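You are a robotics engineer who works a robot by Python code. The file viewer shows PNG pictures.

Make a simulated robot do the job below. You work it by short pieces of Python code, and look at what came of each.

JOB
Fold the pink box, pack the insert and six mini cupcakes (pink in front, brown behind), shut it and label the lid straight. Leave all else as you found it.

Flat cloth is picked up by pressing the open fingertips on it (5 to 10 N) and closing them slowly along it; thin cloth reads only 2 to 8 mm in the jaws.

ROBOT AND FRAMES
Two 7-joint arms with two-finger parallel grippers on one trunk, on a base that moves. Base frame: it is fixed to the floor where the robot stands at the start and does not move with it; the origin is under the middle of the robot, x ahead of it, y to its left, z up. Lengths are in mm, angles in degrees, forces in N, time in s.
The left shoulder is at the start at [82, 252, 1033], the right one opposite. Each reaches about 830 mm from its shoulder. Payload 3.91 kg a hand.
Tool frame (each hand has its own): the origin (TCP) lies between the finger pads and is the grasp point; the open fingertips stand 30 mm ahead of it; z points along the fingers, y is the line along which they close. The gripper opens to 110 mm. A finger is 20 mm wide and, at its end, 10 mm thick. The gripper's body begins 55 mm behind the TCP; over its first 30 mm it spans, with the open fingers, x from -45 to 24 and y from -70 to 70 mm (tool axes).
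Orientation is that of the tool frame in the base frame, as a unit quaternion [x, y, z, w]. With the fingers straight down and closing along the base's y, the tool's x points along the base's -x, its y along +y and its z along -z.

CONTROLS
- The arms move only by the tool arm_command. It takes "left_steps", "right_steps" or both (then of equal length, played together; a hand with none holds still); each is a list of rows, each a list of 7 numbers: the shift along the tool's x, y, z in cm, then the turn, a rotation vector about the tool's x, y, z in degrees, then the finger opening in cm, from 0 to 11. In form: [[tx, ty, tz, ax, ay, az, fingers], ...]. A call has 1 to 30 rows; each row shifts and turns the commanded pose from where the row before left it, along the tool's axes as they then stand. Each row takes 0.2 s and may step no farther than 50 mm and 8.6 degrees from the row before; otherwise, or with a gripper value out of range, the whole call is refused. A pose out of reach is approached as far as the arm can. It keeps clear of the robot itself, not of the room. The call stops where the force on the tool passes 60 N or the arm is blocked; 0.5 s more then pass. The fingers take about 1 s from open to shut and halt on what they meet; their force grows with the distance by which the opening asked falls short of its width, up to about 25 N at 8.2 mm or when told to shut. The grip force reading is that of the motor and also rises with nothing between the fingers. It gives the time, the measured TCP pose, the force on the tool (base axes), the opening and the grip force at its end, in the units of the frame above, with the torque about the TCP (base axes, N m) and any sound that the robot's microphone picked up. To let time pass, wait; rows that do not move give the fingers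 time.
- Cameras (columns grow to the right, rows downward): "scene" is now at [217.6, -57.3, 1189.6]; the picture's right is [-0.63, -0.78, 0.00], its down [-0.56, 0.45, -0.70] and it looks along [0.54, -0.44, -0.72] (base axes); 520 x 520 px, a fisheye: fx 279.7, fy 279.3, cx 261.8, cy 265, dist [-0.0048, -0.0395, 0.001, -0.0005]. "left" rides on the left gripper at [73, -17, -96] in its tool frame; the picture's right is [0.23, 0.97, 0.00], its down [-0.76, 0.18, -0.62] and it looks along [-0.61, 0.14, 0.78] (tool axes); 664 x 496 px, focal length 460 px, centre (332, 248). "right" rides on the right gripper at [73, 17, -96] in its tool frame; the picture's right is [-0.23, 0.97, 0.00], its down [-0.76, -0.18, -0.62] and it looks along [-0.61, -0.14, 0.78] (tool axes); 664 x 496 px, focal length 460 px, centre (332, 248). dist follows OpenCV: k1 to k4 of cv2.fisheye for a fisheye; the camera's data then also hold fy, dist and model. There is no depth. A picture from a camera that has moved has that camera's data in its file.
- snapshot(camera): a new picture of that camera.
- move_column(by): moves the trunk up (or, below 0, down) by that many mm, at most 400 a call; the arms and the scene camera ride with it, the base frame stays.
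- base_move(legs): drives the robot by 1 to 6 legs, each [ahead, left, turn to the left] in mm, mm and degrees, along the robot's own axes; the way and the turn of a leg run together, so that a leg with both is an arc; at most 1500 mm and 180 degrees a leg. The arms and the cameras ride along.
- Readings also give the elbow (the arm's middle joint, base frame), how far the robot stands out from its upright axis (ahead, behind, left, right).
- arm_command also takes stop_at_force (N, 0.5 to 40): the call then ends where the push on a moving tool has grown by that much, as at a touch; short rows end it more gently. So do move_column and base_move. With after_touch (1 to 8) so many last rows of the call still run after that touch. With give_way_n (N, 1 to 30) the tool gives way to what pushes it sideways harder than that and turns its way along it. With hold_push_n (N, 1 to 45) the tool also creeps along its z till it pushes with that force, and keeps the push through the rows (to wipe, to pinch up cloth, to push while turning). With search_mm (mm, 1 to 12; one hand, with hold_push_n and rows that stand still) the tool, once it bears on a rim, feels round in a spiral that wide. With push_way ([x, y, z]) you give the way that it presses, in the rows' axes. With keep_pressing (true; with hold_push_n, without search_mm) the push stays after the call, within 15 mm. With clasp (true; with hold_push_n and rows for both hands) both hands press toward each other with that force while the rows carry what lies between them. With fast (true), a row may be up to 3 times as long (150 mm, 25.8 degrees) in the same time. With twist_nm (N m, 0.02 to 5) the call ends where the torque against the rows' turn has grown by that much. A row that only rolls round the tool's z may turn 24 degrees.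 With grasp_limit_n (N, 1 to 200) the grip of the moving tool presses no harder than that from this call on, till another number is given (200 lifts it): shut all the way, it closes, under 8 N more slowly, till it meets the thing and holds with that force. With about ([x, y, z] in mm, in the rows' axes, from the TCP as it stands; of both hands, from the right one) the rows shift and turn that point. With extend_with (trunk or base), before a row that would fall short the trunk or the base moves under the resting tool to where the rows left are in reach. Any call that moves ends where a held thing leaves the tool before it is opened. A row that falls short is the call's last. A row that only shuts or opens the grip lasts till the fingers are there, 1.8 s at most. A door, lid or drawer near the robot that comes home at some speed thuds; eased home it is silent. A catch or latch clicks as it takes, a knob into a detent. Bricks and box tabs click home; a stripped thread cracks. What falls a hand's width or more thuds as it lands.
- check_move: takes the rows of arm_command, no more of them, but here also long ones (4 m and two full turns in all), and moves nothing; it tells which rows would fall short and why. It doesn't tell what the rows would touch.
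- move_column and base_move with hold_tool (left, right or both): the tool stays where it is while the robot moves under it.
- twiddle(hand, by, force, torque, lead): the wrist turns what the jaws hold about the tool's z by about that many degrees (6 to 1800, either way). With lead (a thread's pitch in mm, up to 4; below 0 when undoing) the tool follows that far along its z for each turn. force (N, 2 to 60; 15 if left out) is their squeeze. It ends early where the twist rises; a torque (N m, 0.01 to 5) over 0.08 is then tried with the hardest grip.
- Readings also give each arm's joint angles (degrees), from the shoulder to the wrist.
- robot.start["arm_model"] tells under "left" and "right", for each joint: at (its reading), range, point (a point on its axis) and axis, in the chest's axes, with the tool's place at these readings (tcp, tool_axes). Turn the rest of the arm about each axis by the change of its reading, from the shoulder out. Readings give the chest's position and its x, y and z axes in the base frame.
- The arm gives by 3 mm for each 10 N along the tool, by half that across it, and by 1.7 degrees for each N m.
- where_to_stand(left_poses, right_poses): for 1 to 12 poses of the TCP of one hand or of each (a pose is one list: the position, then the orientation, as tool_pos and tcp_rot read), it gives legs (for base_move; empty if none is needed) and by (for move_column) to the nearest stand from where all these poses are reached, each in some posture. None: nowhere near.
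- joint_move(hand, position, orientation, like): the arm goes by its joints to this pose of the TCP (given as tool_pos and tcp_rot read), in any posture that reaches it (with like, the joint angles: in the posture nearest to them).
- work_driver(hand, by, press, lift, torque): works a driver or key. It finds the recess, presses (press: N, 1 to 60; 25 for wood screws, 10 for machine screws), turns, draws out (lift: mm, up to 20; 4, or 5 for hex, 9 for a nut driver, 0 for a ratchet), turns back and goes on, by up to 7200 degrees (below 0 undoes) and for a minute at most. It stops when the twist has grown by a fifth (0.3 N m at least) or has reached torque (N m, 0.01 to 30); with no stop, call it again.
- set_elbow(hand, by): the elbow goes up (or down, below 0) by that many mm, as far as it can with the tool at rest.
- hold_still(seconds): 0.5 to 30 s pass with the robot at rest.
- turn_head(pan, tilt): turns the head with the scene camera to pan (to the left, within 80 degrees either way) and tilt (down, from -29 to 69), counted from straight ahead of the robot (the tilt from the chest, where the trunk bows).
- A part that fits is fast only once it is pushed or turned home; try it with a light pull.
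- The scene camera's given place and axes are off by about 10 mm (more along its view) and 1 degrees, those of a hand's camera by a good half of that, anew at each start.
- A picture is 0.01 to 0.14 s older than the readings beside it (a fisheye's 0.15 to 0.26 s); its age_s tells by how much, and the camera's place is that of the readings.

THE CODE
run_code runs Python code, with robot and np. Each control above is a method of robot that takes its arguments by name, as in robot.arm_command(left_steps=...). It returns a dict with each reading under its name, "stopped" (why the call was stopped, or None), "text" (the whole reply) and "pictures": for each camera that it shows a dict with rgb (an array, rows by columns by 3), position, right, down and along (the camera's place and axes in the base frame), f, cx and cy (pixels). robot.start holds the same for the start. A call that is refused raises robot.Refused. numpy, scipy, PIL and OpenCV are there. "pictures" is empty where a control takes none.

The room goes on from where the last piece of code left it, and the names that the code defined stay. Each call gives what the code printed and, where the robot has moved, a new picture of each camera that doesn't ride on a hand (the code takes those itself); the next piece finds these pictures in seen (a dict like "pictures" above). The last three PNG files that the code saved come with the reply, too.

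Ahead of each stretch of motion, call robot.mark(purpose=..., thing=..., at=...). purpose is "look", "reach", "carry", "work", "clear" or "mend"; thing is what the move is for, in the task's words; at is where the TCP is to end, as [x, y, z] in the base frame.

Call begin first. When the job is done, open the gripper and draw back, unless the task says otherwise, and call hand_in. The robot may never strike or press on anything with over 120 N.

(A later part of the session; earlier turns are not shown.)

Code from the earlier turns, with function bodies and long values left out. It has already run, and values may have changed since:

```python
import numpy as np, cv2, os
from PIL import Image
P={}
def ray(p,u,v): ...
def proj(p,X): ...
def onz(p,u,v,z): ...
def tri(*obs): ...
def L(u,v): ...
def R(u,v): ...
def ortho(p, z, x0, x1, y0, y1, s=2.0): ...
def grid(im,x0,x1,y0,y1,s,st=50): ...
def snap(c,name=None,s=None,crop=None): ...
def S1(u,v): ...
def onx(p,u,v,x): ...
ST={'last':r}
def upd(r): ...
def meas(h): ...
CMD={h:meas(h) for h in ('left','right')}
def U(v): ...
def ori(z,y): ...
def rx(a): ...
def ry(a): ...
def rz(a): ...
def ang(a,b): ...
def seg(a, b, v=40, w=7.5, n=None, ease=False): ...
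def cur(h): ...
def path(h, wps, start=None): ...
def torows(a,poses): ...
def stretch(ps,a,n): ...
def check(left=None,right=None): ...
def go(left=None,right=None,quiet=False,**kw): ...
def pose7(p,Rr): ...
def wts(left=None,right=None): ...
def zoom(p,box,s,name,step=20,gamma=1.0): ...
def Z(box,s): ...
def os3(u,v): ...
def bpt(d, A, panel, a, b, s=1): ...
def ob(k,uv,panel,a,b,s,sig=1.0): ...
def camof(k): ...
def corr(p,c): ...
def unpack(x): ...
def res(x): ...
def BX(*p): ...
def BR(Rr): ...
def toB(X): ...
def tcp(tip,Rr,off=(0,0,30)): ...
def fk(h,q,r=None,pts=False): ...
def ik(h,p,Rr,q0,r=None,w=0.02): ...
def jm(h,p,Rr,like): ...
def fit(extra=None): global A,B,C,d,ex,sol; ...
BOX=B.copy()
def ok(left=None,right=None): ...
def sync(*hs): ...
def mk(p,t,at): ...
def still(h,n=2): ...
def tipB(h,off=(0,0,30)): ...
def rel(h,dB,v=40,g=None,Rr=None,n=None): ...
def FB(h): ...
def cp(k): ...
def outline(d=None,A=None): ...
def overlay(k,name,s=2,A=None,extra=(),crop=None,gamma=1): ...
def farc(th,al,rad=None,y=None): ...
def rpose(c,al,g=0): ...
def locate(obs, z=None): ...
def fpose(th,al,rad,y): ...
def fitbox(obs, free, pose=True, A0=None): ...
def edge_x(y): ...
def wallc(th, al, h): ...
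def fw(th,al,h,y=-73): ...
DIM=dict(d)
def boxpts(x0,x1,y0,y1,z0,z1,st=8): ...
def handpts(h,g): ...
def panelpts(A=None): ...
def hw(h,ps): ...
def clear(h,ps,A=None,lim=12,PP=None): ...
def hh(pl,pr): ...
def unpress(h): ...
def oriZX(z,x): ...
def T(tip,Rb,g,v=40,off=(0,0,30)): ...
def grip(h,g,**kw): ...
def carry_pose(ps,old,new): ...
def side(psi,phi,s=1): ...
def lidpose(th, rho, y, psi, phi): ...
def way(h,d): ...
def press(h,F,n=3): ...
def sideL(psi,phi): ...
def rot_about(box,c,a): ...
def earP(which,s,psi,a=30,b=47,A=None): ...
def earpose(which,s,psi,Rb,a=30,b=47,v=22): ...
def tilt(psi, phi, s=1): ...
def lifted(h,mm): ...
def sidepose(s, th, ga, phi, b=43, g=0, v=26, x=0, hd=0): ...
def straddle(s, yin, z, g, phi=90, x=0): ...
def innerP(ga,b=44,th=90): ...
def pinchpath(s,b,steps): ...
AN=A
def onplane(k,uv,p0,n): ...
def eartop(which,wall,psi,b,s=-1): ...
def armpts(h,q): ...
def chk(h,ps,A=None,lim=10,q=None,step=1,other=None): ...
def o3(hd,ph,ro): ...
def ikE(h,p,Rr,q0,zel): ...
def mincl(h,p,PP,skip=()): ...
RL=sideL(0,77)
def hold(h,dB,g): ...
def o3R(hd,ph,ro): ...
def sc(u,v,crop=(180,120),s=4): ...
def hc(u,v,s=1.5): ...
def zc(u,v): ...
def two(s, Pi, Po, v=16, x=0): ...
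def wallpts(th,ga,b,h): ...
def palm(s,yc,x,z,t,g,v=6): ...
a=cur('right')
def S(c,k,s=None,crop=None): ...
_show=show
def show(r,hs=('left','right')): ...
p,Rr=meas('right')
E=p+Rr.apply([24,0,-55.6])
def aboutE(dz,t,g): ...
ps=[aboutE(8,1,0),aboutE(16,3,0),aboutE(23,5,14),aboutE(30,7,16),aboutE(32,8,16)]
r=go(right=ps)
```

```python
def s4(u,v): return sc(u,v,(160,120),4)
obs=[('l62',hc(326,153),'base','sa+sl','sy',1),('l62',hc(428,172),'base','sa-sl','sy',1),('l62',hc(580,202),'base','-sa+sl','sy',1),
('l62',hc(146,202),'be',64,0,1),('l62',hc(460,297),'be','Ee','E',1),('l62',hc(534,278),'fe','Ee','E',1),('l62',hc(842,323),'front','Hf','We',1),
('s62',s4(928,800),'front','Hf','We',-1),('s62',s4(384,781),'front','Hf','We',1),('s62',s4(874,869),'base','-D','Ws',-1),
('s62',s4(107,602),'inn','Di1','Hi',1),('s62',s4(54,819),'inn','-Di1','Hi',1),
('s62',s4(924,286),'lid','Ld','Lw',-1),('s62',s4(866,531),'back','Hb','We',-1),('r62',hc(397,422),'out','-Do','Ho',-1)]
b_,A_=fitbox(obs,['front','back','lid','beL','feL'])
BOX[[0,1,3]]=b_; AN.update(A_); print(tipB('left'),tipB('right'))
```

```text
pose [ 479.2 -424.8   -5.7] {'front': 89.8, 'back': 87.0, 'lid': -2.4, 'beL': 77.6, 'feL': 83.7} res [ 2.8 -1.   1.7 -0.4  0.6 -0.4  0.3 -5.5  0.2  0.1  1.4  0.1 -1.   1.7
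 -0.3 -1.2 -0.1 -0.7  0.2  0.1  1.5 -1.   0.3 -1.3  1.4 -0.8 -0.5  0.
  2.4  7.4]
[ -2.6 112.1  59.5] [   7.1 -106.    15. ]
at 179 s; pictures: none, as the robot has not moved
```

```python
sync('right'); lifted('left',2.5)
a=cur('right'); pr=[(a[0]+rz(BOX[3]).apply([0,1.0,0]),a[1],0)]
W=[T((-1,116,72),RL,28,14),T((1,138,66),RL,22,22),T((1,136,46),RL,22,20),T((1.3,117,45),RL,23,20),T((1.3,94,45),RL,34,14),T((1.3,79,45),RL,60,10),T((1.3,73,45),RL,80,10),T((1.3,71,45),RL,97,10)]
ps=path('left',W)+[W[-1][:3]]
print(len(ps),[hh(p,pr[0]) for p in ps[::2]])
if ok(left=ps):
    mk('reach','pink box: locked right wall',pr[0][0]); r=go(right=pr,quiet=True); print(tipB('right'),FB('right'),r['right_gripper_width'])
    mk('work','pink box: crease both left ears further in',W[-1][0])
    r=go(left=ps); print(tipB('left'),FB('left'),tipB('right'),FB('right'))
    S('left','l63'); S('scene','s63',4,(160,120,460,360))
```

```text
14 [92, 105, 110, 88, 68, 55, 49]
[   7.5 -105.7   14.7] [-1.   0.9  1.5] 9.3
t 183.0 stopped: None
  left [ 488.6 -348.9  856.3] z [-0.02, -0.22, -0.98] y [-1.0, 0.1, 0.0] F [0.3, 0.8, -2.3] w 96.9 gf 0.2
  right [ 459.  -527.9  823.4] z [0.5, -0.05, -0.86] y [0.11, 0.99, 0.0] F [-1.2, -0.5, 2.9] w 9.3 gf 25.2
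  > left joints allow a turn about the tool's z of: [150.0, -190.0]
  > stops so far: 1, the hardest at 61 N
[ 1.7 70.  44. ] [ 0.2  0.8 -2.3] [   5.4 -104.7   14.5] [-1.1 -0.6  2.9]
at 183 s; pictures: scene, l63.png, s63.png
```

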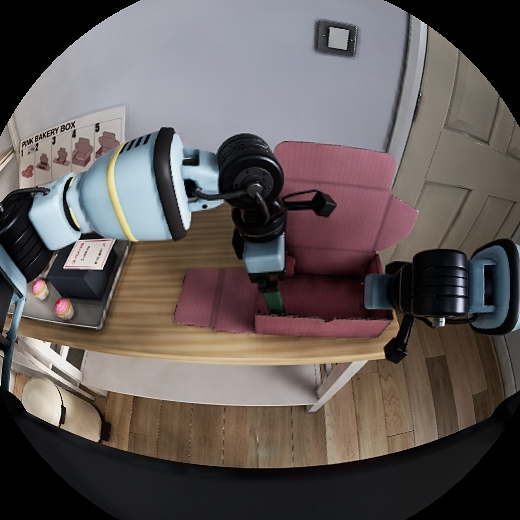

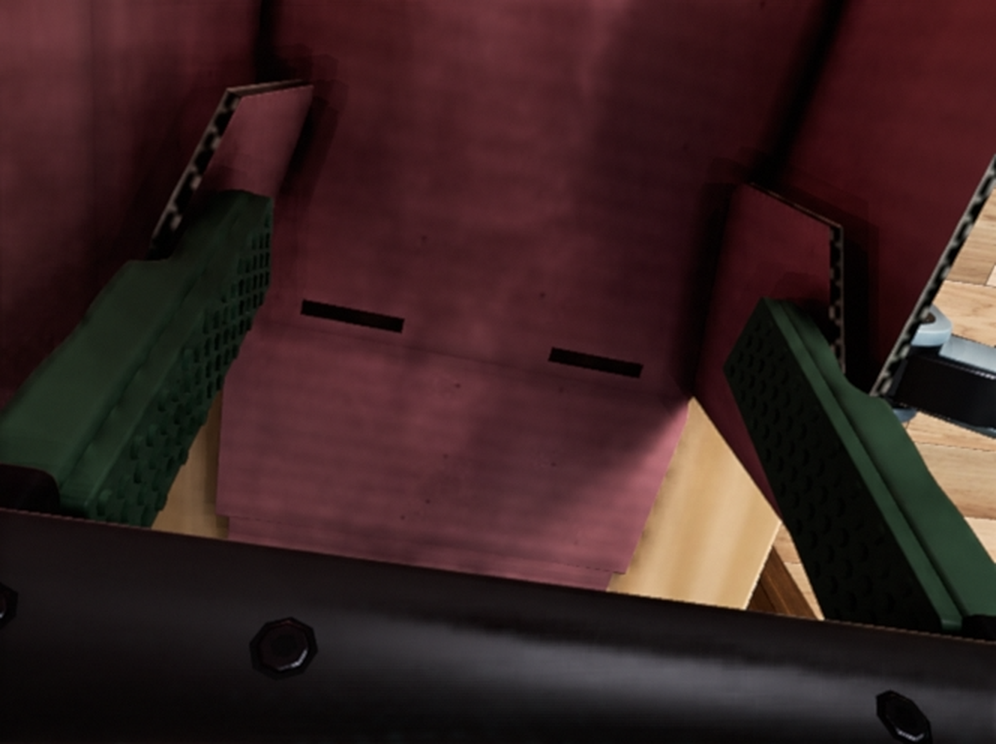

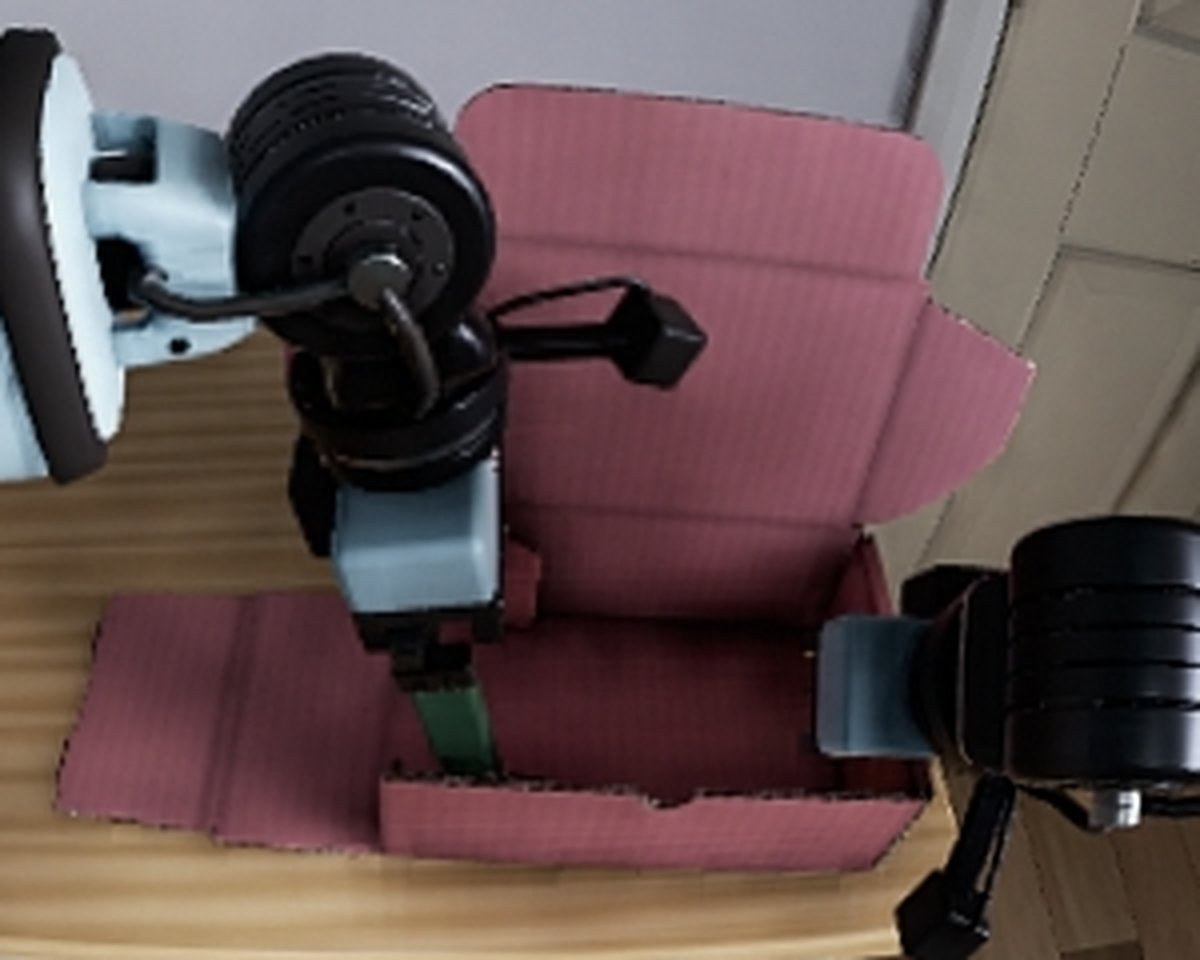

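```python
obs=[('l63',hc(302,308),'base','sa+sl','sy',1),('l63',hc(403,325),'base','sa-sl','sy',1),('l63',hc(550,355),'base','-sa+sl','sy',1),('l63',hc(641,370),'base','-sa-sl','sy',1),
('l63',hc(229,92),'be','Ee','E',1),('l63',hc(838,228),'fe','Ee','E',1),('l63',hc(217,513),'out','Do','Ho',1),('l63',hc(625,573),'out','-Do','Ho',1),('l63',hc(880,392),'front','Hf',67,1),
('r62',hc(397,422),'out','-Do','Ho',-1)]
b_,A_=fitbox(obs[:-2],['beL','feL'],A0={**AN,'beL':170,'feL':170})
```

```text
pose [ 480.4 -424.2   -5.8] {'beL': 168.1, 'feL': 171.8} res [ 0.4 -1.  -0.6  0.3  0.4 -0.9 -0.3  0.5 -0.1  0.1 -0.   0.1  0.5  0.5
 -0.3  0.1]
at 183 s; pictures: none, as the robot has not moved
```

```python
BOX[[0,1,3]]=b_; AN.update(beL=88,feL=90)
PV=np.array([0,-109.6,-3.])
def tb(p,rho): return PV+rx(rho).apply(np.asarray(p,float)-PV)
R0=cur('right')
def rpose(rho,dz=0):
    return (BX(tb(toB(R0[0]),rho))+[0,0,dz],rz(BOX[3])*rx(rho)*rz(-BOX[3])*R0[1],0)
def foldL(rho,th,ga,phi,g=58,b=41,v=20):
    A={**AN,'outL':th,'strL':ga/2,'innL':ga/2}; t=np.radians(th+ga); m=np.array([0,-np.sin(t),np.cos(t)])
    Pp=tb(bpt(DIM,A,'inn',0,b,1)+[0,0,-1.5]-1.5*m,rho); m=rx(rho).apply(m)
    up=np.array([0,-np.sin(np.radians(phi)),np.cos(np.radians(phi))])
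    Pi=Pp-(up*9 if up@m>0.15 else 0)
    return (*straddle(1,Pi[1],Pi[2],g,phi),v),A,Pi[1:]
WL=[T((0,72,60),RL,70,16),T((-6,92,84),o3(0,72,12),58,25),T((-10,170,96),o3(0,58,50),58,35),(*straddle(1,268,120,58,42),35)]
q=chk('left',path('left',WL),step=2,other=R0)
WU=[(*straddle(1,225,112,58,36),25),(*straddle(1,192,116,58,35),20)]
FL=[(22,6,6,35),(18,14,11,35),(12,26,16,35),(6,40,19,35),(0,54,21,35),(0,70,24,35),(0,85,31,35)]
def chkT(p,rho,A,q):
    PP={k:np.array([tb(x,rho) for x in v]) for k,v in panelpts(A).items()}
    q,e=ik('left',p[0],p[1],q); J=armpts('left',q); c=clear('left',p,PP=PP,lim=10); zm=c.pop('zmin')
    print(rho,np.round(toB(p[0]+p[1].apply([0,0,30]))),c,min(zm.values()),np.round(q).astype(int).tolist(),e,'elb',np.round(J[3]),'wr',np.round(J[5])); return q
for w in WU: q=chkT(w,25,AN,q)
for rho,th,ga,ph in FL:
    p,A,Pi=foldL(rho,th,ga,ph); print(Pi,end=' '); q=chkT(p,rho,A,q)
for th,ga in [(89,42),(90,55),(90,70),(90,84)]:
    Pi,Po=wallpts(th,ga,41,55); p,gp=two(1,Pi,Po+[.7,0]); print(Pi,gp,end=' '); q=chkT(p,0,{**AN,'outL':th,'strL':ga/2,'innL':ga/2},q)
chk('right',[rpose(r_) for r_ in (0,12,25)],lim=0)
```

```text
0 [-0. 72. 60.] {'body-lidL': 8, 'body-flL': 7} zmin 58 q [125, 16, -88, 94, -85, 80, -15] 0.0 elb [416, -5, 1043] wr [493, -303, 1057] ('hh', 56)
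2 [-6. 92. 84.] {'body-flL': 7} zmin 78 q [125, 22, -84, 100, -83, 79, -28] 0.0 elb [409, 31, 1043] wr [491, -264, 1076] ('hh', 94)
4 [ -7. 118.  88.] {'body-flL': 9} zmin 78 q [123, 29, -82, 104, -83, 76, -43] 0.0 elb [396, 69, 1032] wr [490, -222, 1074] ('hh', 126)
6 [ -8. 144.  92.] {} zmin 77 q [120, 35, -79, 107, -81, 74, -60] 0.0 elb [380, 104, 1020] wr [493, -179, 1070] ('hh', 153)
8 [-10. 170.  96.] {} zmin 77 q [117, 41, -75, 108, -78, 73, -78] 0.0 elb [362, 132, 1007] wr [499, -138, 1066] ('hh', 175)
10 [ -6. 209.  97.] {} zmin 73 q [112, 48, -71, 109, -74, 70, -99] 0.0 elb [334, 167, 994] wr [504, -83, 1055] ('hh', 214)
12 [ -3. 248.  97.] {} zmin 70 q [107, 54, -67, 107, -68, 70, -122] 0.0 elb [306, 193, 982] wr [513, -28, 1042] ('hh', 254)
14 [  0. 287.  98.] {} zmin 69 q [102, 58, -62, 103, -61, 72, -145] 0.0 elb [285, 209, 973] wr [526, 24, 1029] ('hh', 297)
25 [  0. 242.  89.] {} 57 [98, 55, -62, 104, -60, 65, -145] 0.0 elb [294. 196. 954.] wr [ 523.   -6. 1001.]
25 [  0. 209.  92.] {'fing-innL': 2} 60 [99, 51, -63, 105, -63, 62, -141] 0.0 elb [308. 182. 951.] wr [ 520.  -37. 1001.]
[198.1 130. ] 22 [ -0. 215. 106.] {'fing-innL': 2} 74 [100, 52, -62, 105, -61, 63, -140] 0.0 elb [308. 185. 957.] wr [ 520.  -31. 1015.]
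[196.7 125.7] 18 [  0. 213. 102.] {'fing-innL': 1} 70 [100, 52, -62, 105, -62, 63, -141] 0.0 elb [308. 184. 955.] wr [ 520.  -33. 1011.]
[192.3 115.8] 12 [ -0. 209.  92.] {'fing-innL': 2} 60 [99, 51, -63, 105, -63, 62, -141] 0.0 elb [308. 182. 950.] wr [ 520.  -37. 1001.]
[182.1 105.4] 6 [ -0. 199.  82.] {'fing-innL': 2} 50 [98, 50, -64, 105, -64, 61, -141] 0.0 elb [311. 177. 945.] wr [519. -47. 991.]
[168.6  92. ] 0 [ -0. 185.  68.] {'fing-innL': 2} 36 [97, 49, -65, 105, -66, 59, -140] 0.0 elb [316. 170. 939.] wr [517. -61. 977.]
[136.3 103.3] 0 [  0. 153.  80.] {'fing-innL': 2} 48 [100, 45, -66, 106, -69, 57, -135] 0.0 elb [332. 152. 941.] wr [514. -93. 989.]
[101.3 103.7] 0 [  0. 118.  80.] {'fing-innL': 2} 48 [101, 40, -68, 106, -72, 55, -130] 0.0 elb [348. 130. 939.] wr [ 511. -127.  989.]
[ 81.1 105.4] (np.float64(60.0), np.float64(30.2)) 0 [-0. 96. 79.] {'fing-feL': 7, 'fing-beL': 5, 'fing-outL': 3, 'fing-innL': 2} 45 [98, 38, -67, 105, -72, 51, -132] 0.0 elb [349. 120. 924.] wr [ 509. -139.  973.]
[72.1 97.8] (np.float64(58.5), np.float64(40.8)) 0 [-0. 91. 76.] {'fing-feL': 6, 'fing-beL': 4, 'fing-outL': 3, 'fing-innL': 2} 46 [106, 35, -72, 105, -78, 57, -122] 0.0 elb [369. 104. 952.] wr [ 507. -168. 1002.]
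[66.1 88. ] (np.float64(56.2), np.float64(52.1)) 0 [ 0. 88. 71.] {'fing-feL': 6, 'fing-beL': 4, 'fing-outL': 3, 'fing-innL': 2} 47 [112, 31, -76, 103, -83, 65, -115] 0.0 elb [387.  80. 980.] wr [ 503. -202. 1027.]
[62.8 77.8] (np.float64(53.4), np.float64(62.9)) 0 [-0. 87. 66.] {'fing-feL': 6, 'fing-beL': 4, 'fing-outL': 3, 'fing-innL': 2} 49 [118, 26, -80, 101, -85, 72, -110] 0.0 elb [ 401.   52. 1005.] wr [ 499. -238. 1045.]
0 [   6. -106.   15.] {} zmin 10 q [120, 53, -96, 134, -128, 83, -92] 0.0 elb [277, -812, 1017] wr [366, -518, 988] 
1 [   6. -110.   15.] {} zmin 8 q [118, 61, -94, 135, -127, 70, -93] 0.0 elb [235, -841, 1012] wr [361, -561, 985] 
2 [   6. -114.   15.] {} zmin 6 q [114, 70, -93, 134, -126, 53, -94] 0.0 elb [191, -864, 1009] wr [357, -606, 971]
at 183 s; pictures: none, as the robot has not moved
```

```python
ps=path('left',WL[:3])
if ok(left=ps):
    mk('reach','pink box: left side wall',WL[2][0])
    r=go(left=ps); print(tipB('left'),FB('left'),tipB('right'),FB('right'),r['left_elbow'])
    S('left','l64',0); S('scene','s64',0); overlay('l64','o1',1.6); overlay('s64','o2',4,crop=(160,120,460,360))
```

```text
t 185.2 stopped: None
  left [ 488.5 -239.2  906.9] z [-0.05, -0.53, -0.85] y [-0.57, 0.71, -0.41] F [-0.4, -0.4, 0.1] w 57.7 gf 0.1
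  right [ 458.9 -527.7  823.4] z [0.5, -0.05, -0.87] y [0.11, 0.99, 0.0] F [-0.4, -0.2, 1.9] w 9.3 gf 25.2
  > left joints allow a turn about the tool's z of: [90.0, -290.0]
  > stops so far: 1, the hardest at 61 N
[-10.6 168.9  98.5] [-0.4 -0.4  0.1] [   4.2 -105.3   14.4] [-0.4 -0.2  1.9] [364.2, 131.1, 1008.6]
at 185 s; pictures: scene, o1.png, o2.png
```

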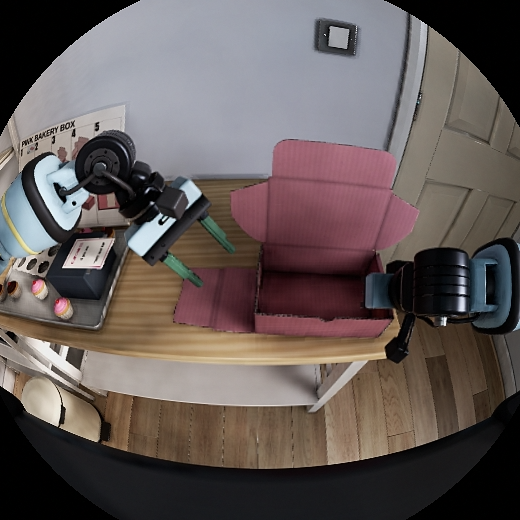

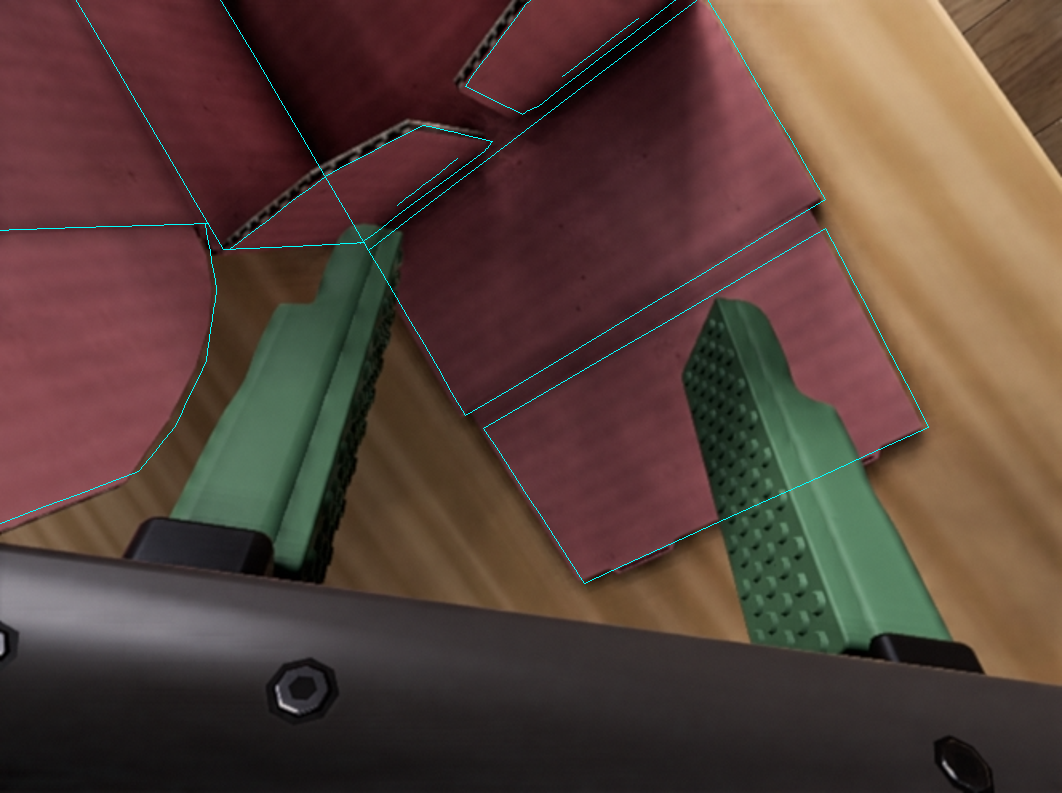

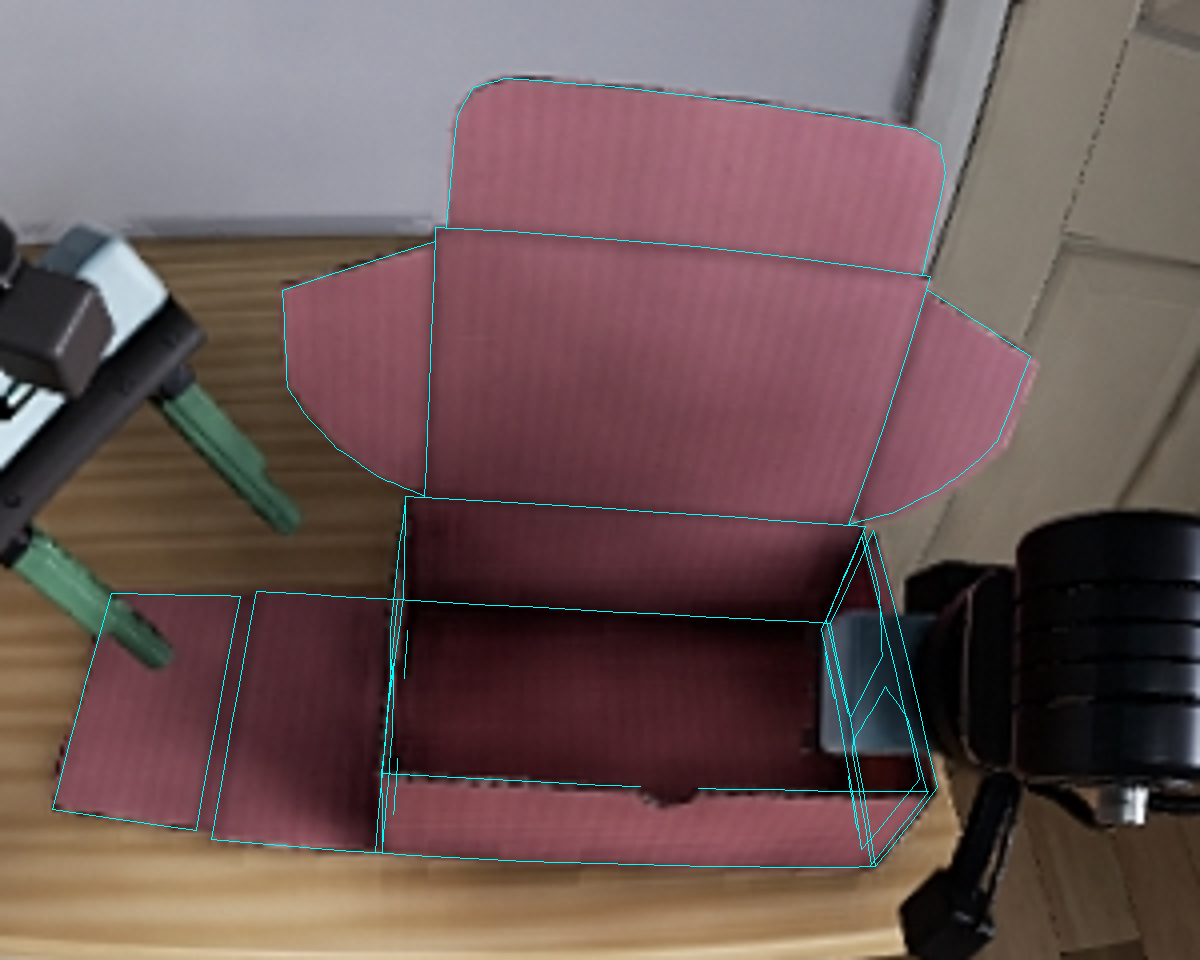

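```python
AN.update(front=88,beL=88,feL=91)
sync('left'); R0=(CMD['right'][0].copy(),CMD['right'][1],0)
pl=path('left',[WL[3]]); n1=len(pl)
pl+=seg(pl[-1],straddle(1,252,112,58,38),n=3); pl+=path('left',WU,start=pl[-1])
rho=[0,0,0]+list(np.linspace(0,25,8)[1:]); rho+=[25]*(len(pl)-len(rho))
pr=[rpose(x,-1) for x in rho]; q=np.array(ST['last']['left_joint angles'])
for p,x in zip(pl,rho): q=chkT(p,round(x,1),AN,q)
print(ok(left=pl,right=pr))
```

```text
0 [ -8. 189.  98.] {} 77 [115, 45, -74, 110, -76, 71, -87] 0.0 elb [ 351.  152. 1002.] wr [ 501. -111. 1062.]
0 [ -6. 208.  98.] {} 74 [113, 49, -72, 110, -74, 70, -98] 0.0 elb [336. 169. 995.] wr [ 504.  -83. 1056.]
0 [ -5. 228.  98.] {} 72 [110, 52, -69, 109, -71, 69, -110] 0.0 elb [321. 183. 989.] wr [ 508.  -55. 1050.]
3.6 [ -3. 248.  98.] {} 71 [108, 55, -67, 108, -68, 69, -121] 0.0 elb [308. 195. 983.] wr [ 513.  -28. 1043.]
7.1 [ -1. 268.  98.] {} 70 [105, 57, -65, 106, -64, 70, -133] 0.0 elb [296. 204. 978.] wr [ 519.   -2. 1036.]
10.7 [  0. 287.  98.] {} 69 [103, 59, -63, 103, -60, 72, -145] 0.0 elb [286. 211. 974.] wr [ 526.   25. 1029.]
14.3 [  0. 282.  95.] {} 66 [102, 58, -62, 103, -60, 70, -146] 0.0 elb [286. 210. 970.] wr [ 526.   22. 1022.]
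17.9 [ -0. 276.  92.] {} 62 [101, 58, -62, 103, -59, 69, -146] 0.0 elb [287. 209. 966.] wr [ 526.   19. 1015.]
21.4 [  0. 270.  89.] {} 58 [100, 58, -62, 103, -59, 68, -147] 0.0 elb [287. 207. 962.] wr [ 525.   17. 1008.]
25.0 [  0. 256.  89.] {} 58 [99, 57, -62, 104, -59, 66, -146] 0.0 elb [291. 203. 959.] wr [ 524.    5. 1004.]
25 [  0. 242.  89.] {} 57 [99, 55, -63, 105, -60, 64, -145] 0.0 elb [296. 198. 956.] wr [ 523.   -6. 1001.]
25 [ -0. 225.  90.] {} 59 [100, 54, -63, 105, -61, 63, -143] 0.0 elb [303. 191. 954.] wr [ 521.  -22. 1001.]
25 [  0. 209.  92.] {'fing-innL': 2} 60 [100, 52, -64, 106, -62, 61, -141] 0.0 elb [310. 184. 952.] wr [ 520.  -37. 1001.]
True
at 185 s; pictures: scene
```

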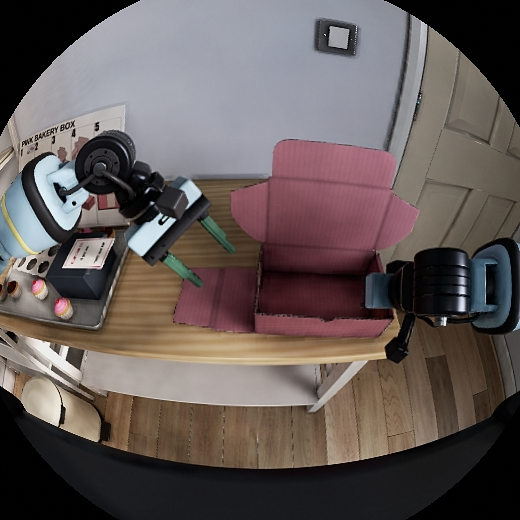

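```python
mk('reach','pink box: left side wall',pl[10][0])
r=go(left=pl[:11],right=pr[:11]); print(tipB('left'),FB('left'),tipB('right'),FB('right'),r['left_elbow'],r['right_ft_torque'])
def overlayT(k,name,rho,A,s=1.6,crop=None):
    global outline
    o=outline
    outline=lambda A=None:[[tb(x,rho) for x in L] for L in o(A=A)]
    try: overlay(k,name,s,A,crop=crop)
    finally: outline=o
S('left','l65',0); S('scene','s65',0); overlayT('l65','o1',25,AN); overlayT('s65','o2',25,AN,3,(60,80,500,380))
```

```text
t 188.0 stopped: None
  left [ 509.6 -158.2  887.7] z [-0.09, -0.8, -0.59] y [0.06, 0.59, -0.8] F [0.3, 0.2, -0.4] w 57.7 gf 0.1
  right [ 459.1 -546.3  820.2] z [0.54, 0.31, -0.78] y [0.1, 0.9, 0.43] F [-0.3, 0.2, 2.8] w 9.3 gf 25.1
  > left joints allow a turn about the tool's z of: [30.0, -360.0]
  > right joints allow a turn about the tool's z of: [330.0, -80.0]
  > stops so far: 1, the hardest at 61 N
[  2.  243.4  86.9] [ 0.3  0.2 -0.4] [   6.4 -112.7   13.7] [-0.3  0.2  2.8] [295.4, 199.6, 957.7] [-0.04, -0.28, 0.02]
at 188 s; pictures: scene, o1.png, o2.png
```

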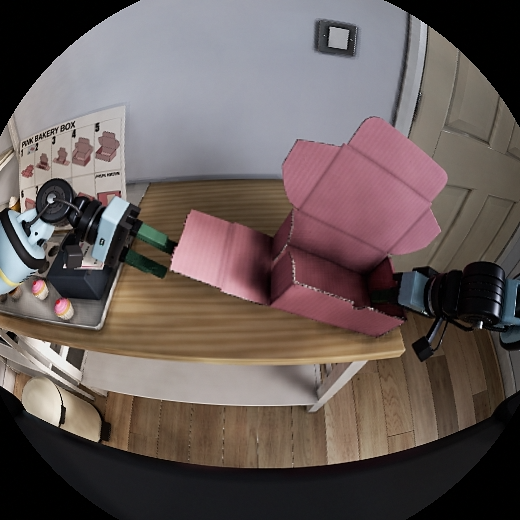

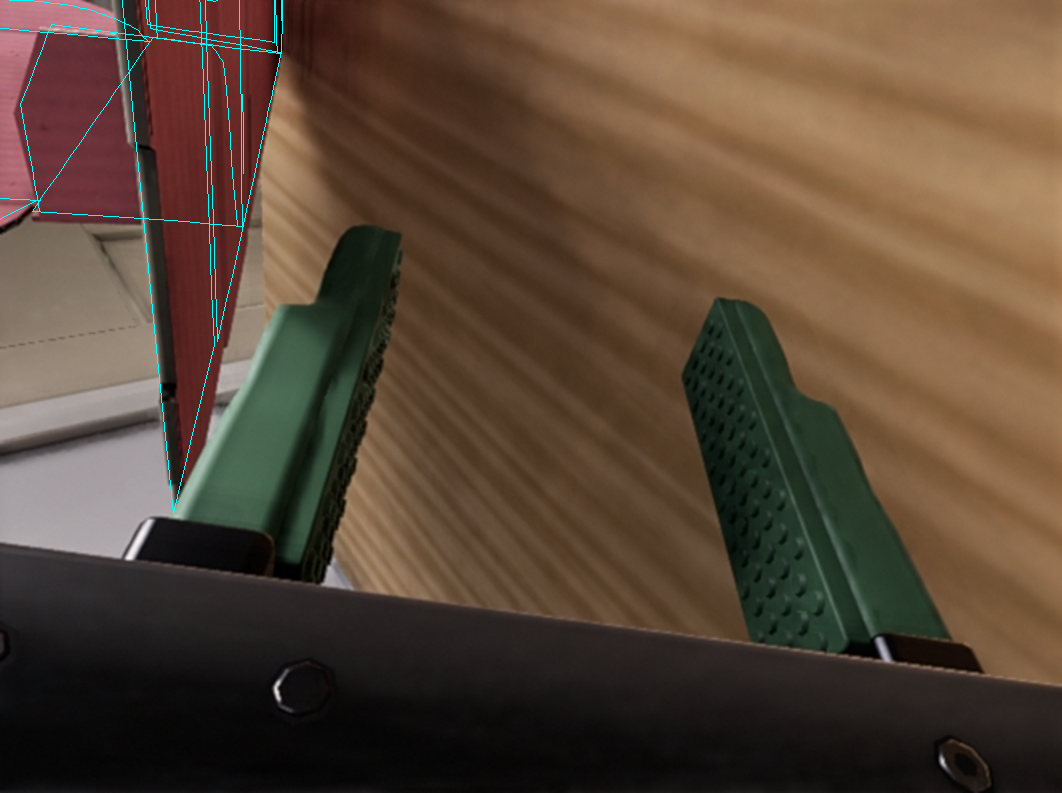

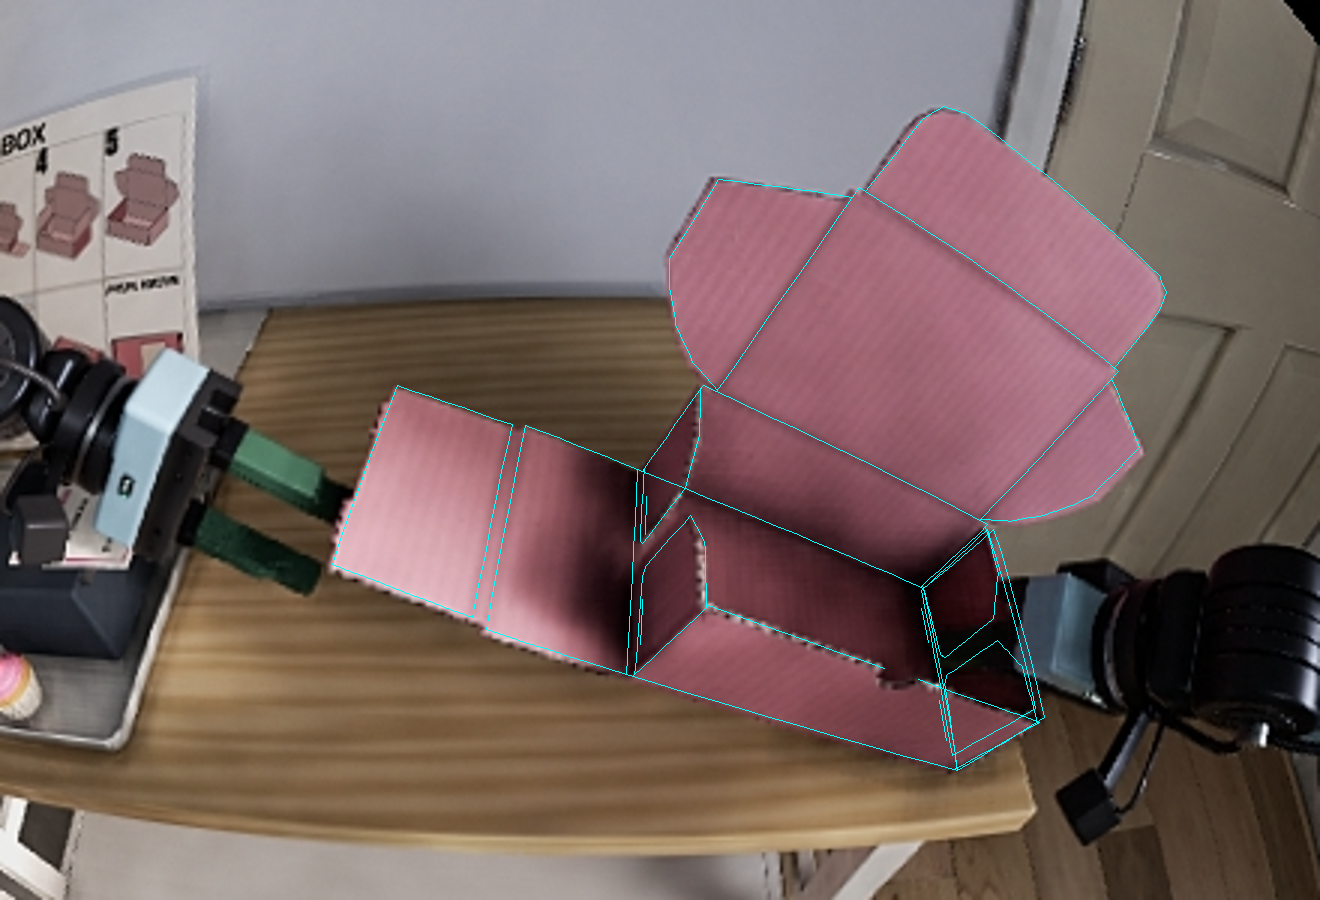

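```python
sync('left')
pl=path('left',[WU[1]]); pr=[rpose(25,-1)]*len(pl)
keys=[(25,(192,116)),(18,(193,119)),(12,(190,114)),(6,(181,104)),(0,(167,92))]
for x in np.linspace(25,0,11)[1:]:
    y=np.interp(-x,[-k[0] for k in keys],[k[1][0] for k in keys]); z=np.interp(-x,[-k[0] for k in keys],[k[1][1] for k in keys])
    pl.append(straddle(1,y,z,58,35)); pr.append(rpose(x,-1.5))
if ok(left=pl,right=pr):
    mk('work','pink box: raise the left side wall',pl[-1][0])
    r=go(left=pl,right=pr); print(tipB('left'),FB('left'),tipB('right'),FB('right'),r['left_elbow'],r['right_ft_torque'])
    S('left','l66',0); S('scene','s66',0); A={**AN,'outL':54,'strL':10,'innL':11}; overlay('l66','o1',1.6,A); overlay('s66','o2',3,A,crop=(60,80,500,380))
```

```text
t 190.7 stopped: None
  left [ 500.8 -217.2  868.4] z [-0.09, -0.82, -0.57] y [0.06, 0.57, -0.82] F [0.1, 0.6, -1.2] w 57.5 gf 0.0
  right [ 461.5 -528.2  824.5] z [0.5, -0.05, -0.86] y [0.11, 0.99, 0.01] F [0.7, 0.1, 5.1] w 9.3 gf 25.2
  > left joints allow a turn about the tool's z of: [30.0, -360.0]
  > right joints allow a turn about the tool's z of: [300.0, -100.0]
  > stops so far: 1, the hardest at 61 N
[ -0.7 183.3  68.3] [ 0.   0.6 -1.2] [   7.  -105.4   15.6] [0.7 0.2 5.1] [319.8, 167.8, 938.0] [0.19, -0.2, 0.0]
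at 191 s; pictures: scene, o1.png, o2.png
```

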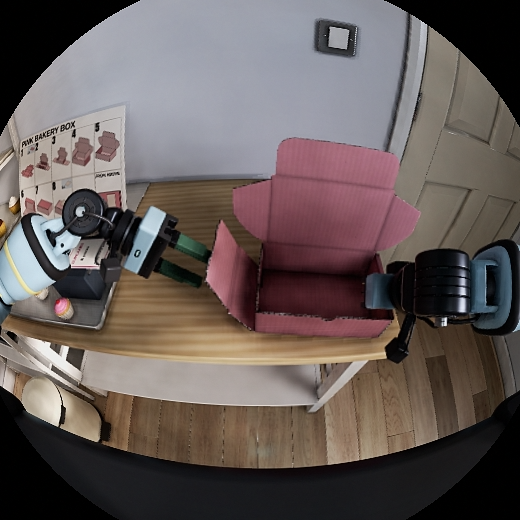

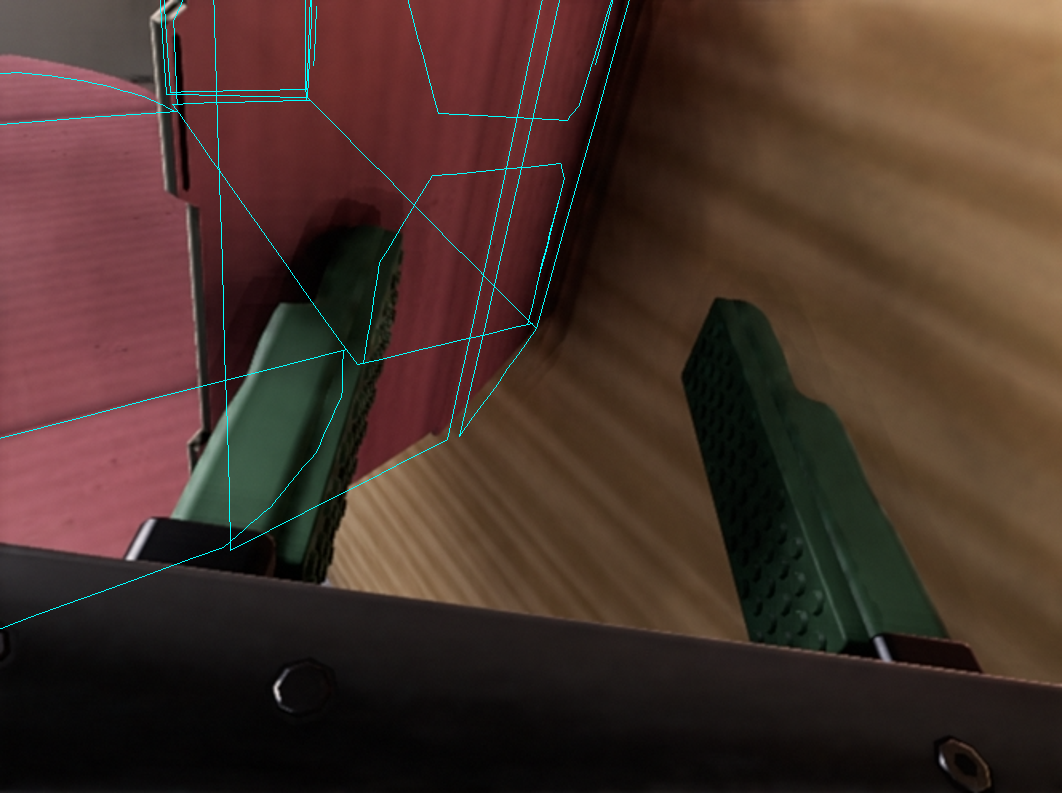

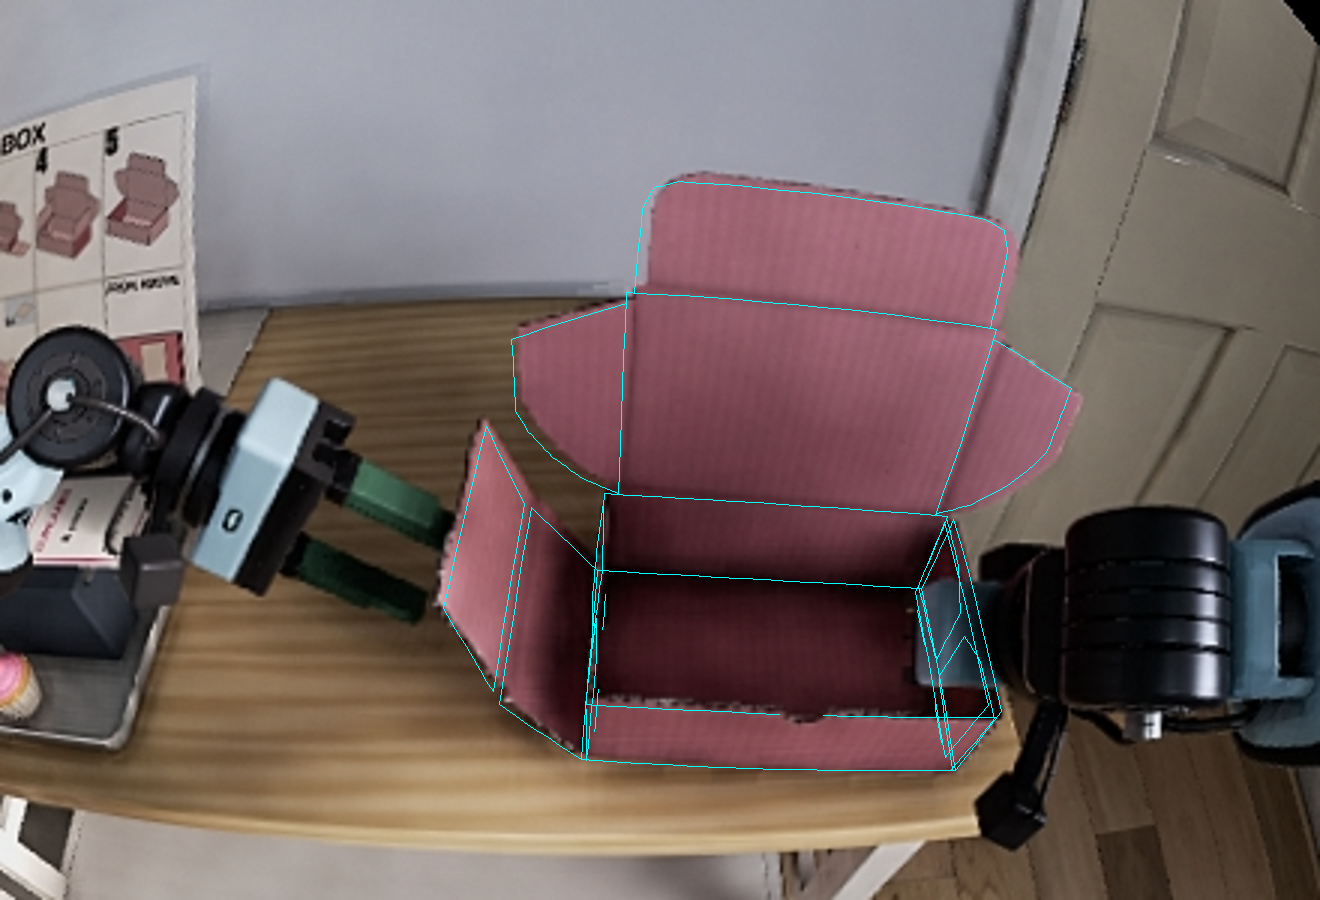

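```python
sync('left')
W=[foldL(0,70,24,35)[0],foldL(0,84,31,35)[0]]
W=[(w[0]+[0,0,2],)+w[1:] for w in W]
for th,ga,h in [(88,43,54),(89,56,55),(89.5,70,55),(89.5,84,56)]:
    Pi,Po=wallpts(th,ga,41,h); W.append(two(1,Pi,Po+[.3,0],12,x=1)[0])
ps=path('left',W); print(len(ps))
if ok(left=ps):
    mk('work','pink box: roll the left side wall over the ears',ps[-1][0])
    r=go(left=ps); print(tipB('left'),FB('left'),tipB('right'),FB('right'),r['left_elbow'],r['right_ft_torque'],tipB('left',(0,27,30)),tipB('left',(0,-27,30)))
    S('left','l67',0); S('scene','s67',0); A={**AN,'outL':89.5,'strL':42,'innL':42,'beL':90,'feL':90}; overlay('l67','o1',1.8,A); overlay('s67','o2',5,A,crop=(190,170,430,360))
```

```text
12
t 193.5 stopped: None
  left [ 491.8 -326.8  877.4] z [-0.04, -0.45, -0.89] y [0.09, 0.89, -0.45] F [1.5, -0.5, 1.3] w 53.0 gf 0.4
  right [ 461.5 -528.4  824.5] z [0.5, -0.05, -0.86] y [0.11, 0.99, 0.0] F [-0.3, -0.9, 5.0] w 9.3 gf 24.9
  > left joints allow a turn about the tool's z of: [60.0, -330.0]
  > stops so far: 1, the hardest at 61 N
[ 1.6 84.6 67.6] [ 1.5 -0.3  1.3] [   6.9 -105.7   15.6] [-0.2 -0.9  5. ] [403.7, 50.5, 1015.2] [0.0, -0.21, 0.01] [  1.5 108.7  55.5] [ 1.6 60.4 79.7]
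at 194 s; pictures: scene, o1.png, o2.png
```

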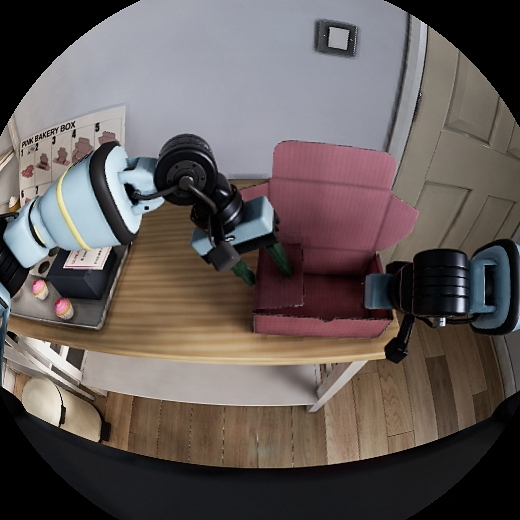

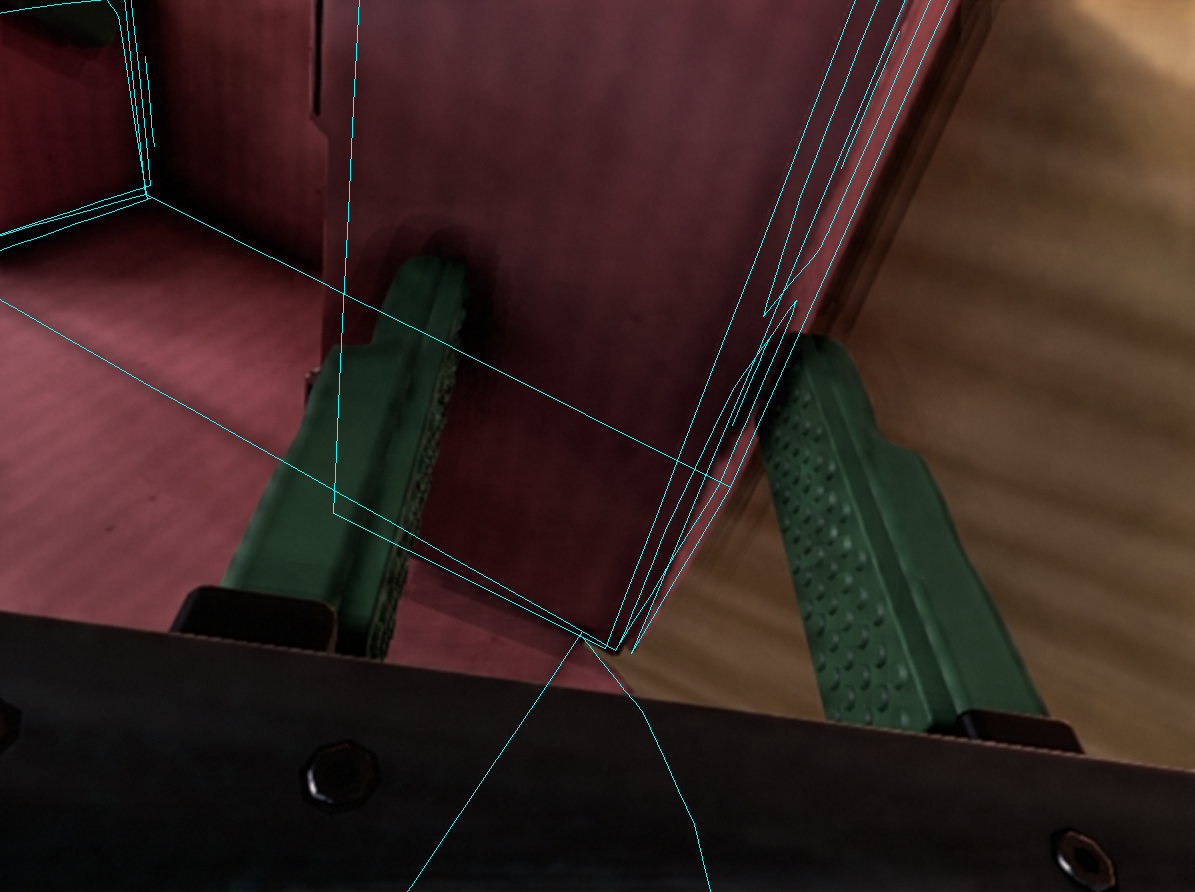

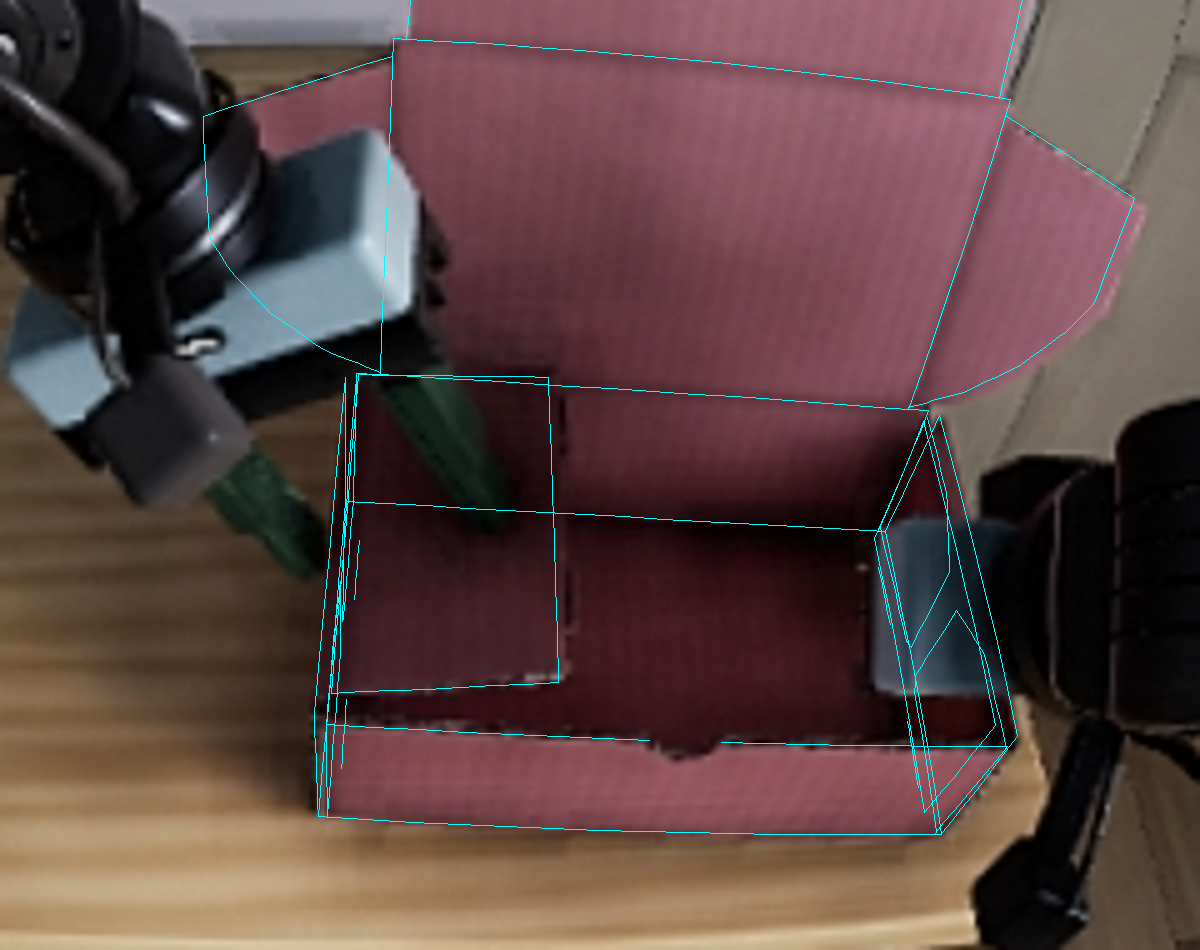

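```python
sync('left')
W3=[]
for th,ga,h in [(90,95,56),(90,108,55)]:
    Pi,Po=wallpts(th,ga,43,h); W3.append(two(1,Pi,Po,7,x=1)[0])
ps=path('left',W3)
mk('work','pink box: roll the left inner wall down',ps[-1][0])
r=go(left=ps,quiet=True); F=FB('left'); print(tipB('left'),F,FB('right'))
if np.linalg.norm(F)<10:
    W4=[]
    for th,ga,h in [(90,122,47),(90,135,40)]:
        Pi,Po=wallpts(th,ga,43,h); W4.append(two(1,Pi,Po,6,x=1)[0])
    ps=path('left',W4)
    ps+=[straddle(1,109.6-g,z,g,90,1) for g,z in [(35,39),(31.5,37),(28,35),(24.5,33),(21,31),(17.5,29),(14,27),(10.5,25)]]
    ps.append((ps[-1][0],ps[-1][1],0))
    if ok(left=ps):
        r=go(left=ps); print(tipB('left'),FB('left'),tipB('right'),FB('right'))
S('left','l68'); S('scene','s68',5,(190,170,430,360))
```

```text
[ 1.1 85.7 56.1] [ 1.1 -1.3  2.4] [ 0.3 -0.7  4.4]
t 197.3 stopped: None
  left [ 490.6 -324.5  845.8] z [0.0, -0.03, -1.0] y [0.11, 0.99, -0.03] F [2.5, -10.7, 17.3] w 18.3 gf 20.3
  right [ 461.5 -528.1  824.5] z [0.5, -0.05, -0.86] y [0.11, 0.99, 0.0] F [2.2, 2.6, 5.3] w 9.3 gf 25.0
  > left joints allow a turn about the tool's z of: [60.0, -300.0]
  > stops so far: 1, the hardest at 61 N
[ 0.3 99.4 32.8] [  3.6 -10.4  17.3] [   6.9 -105.4   15.6] [1.9 2.8 5.3]
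at 197 s; pictures: scene, l68.png, s68.png
```

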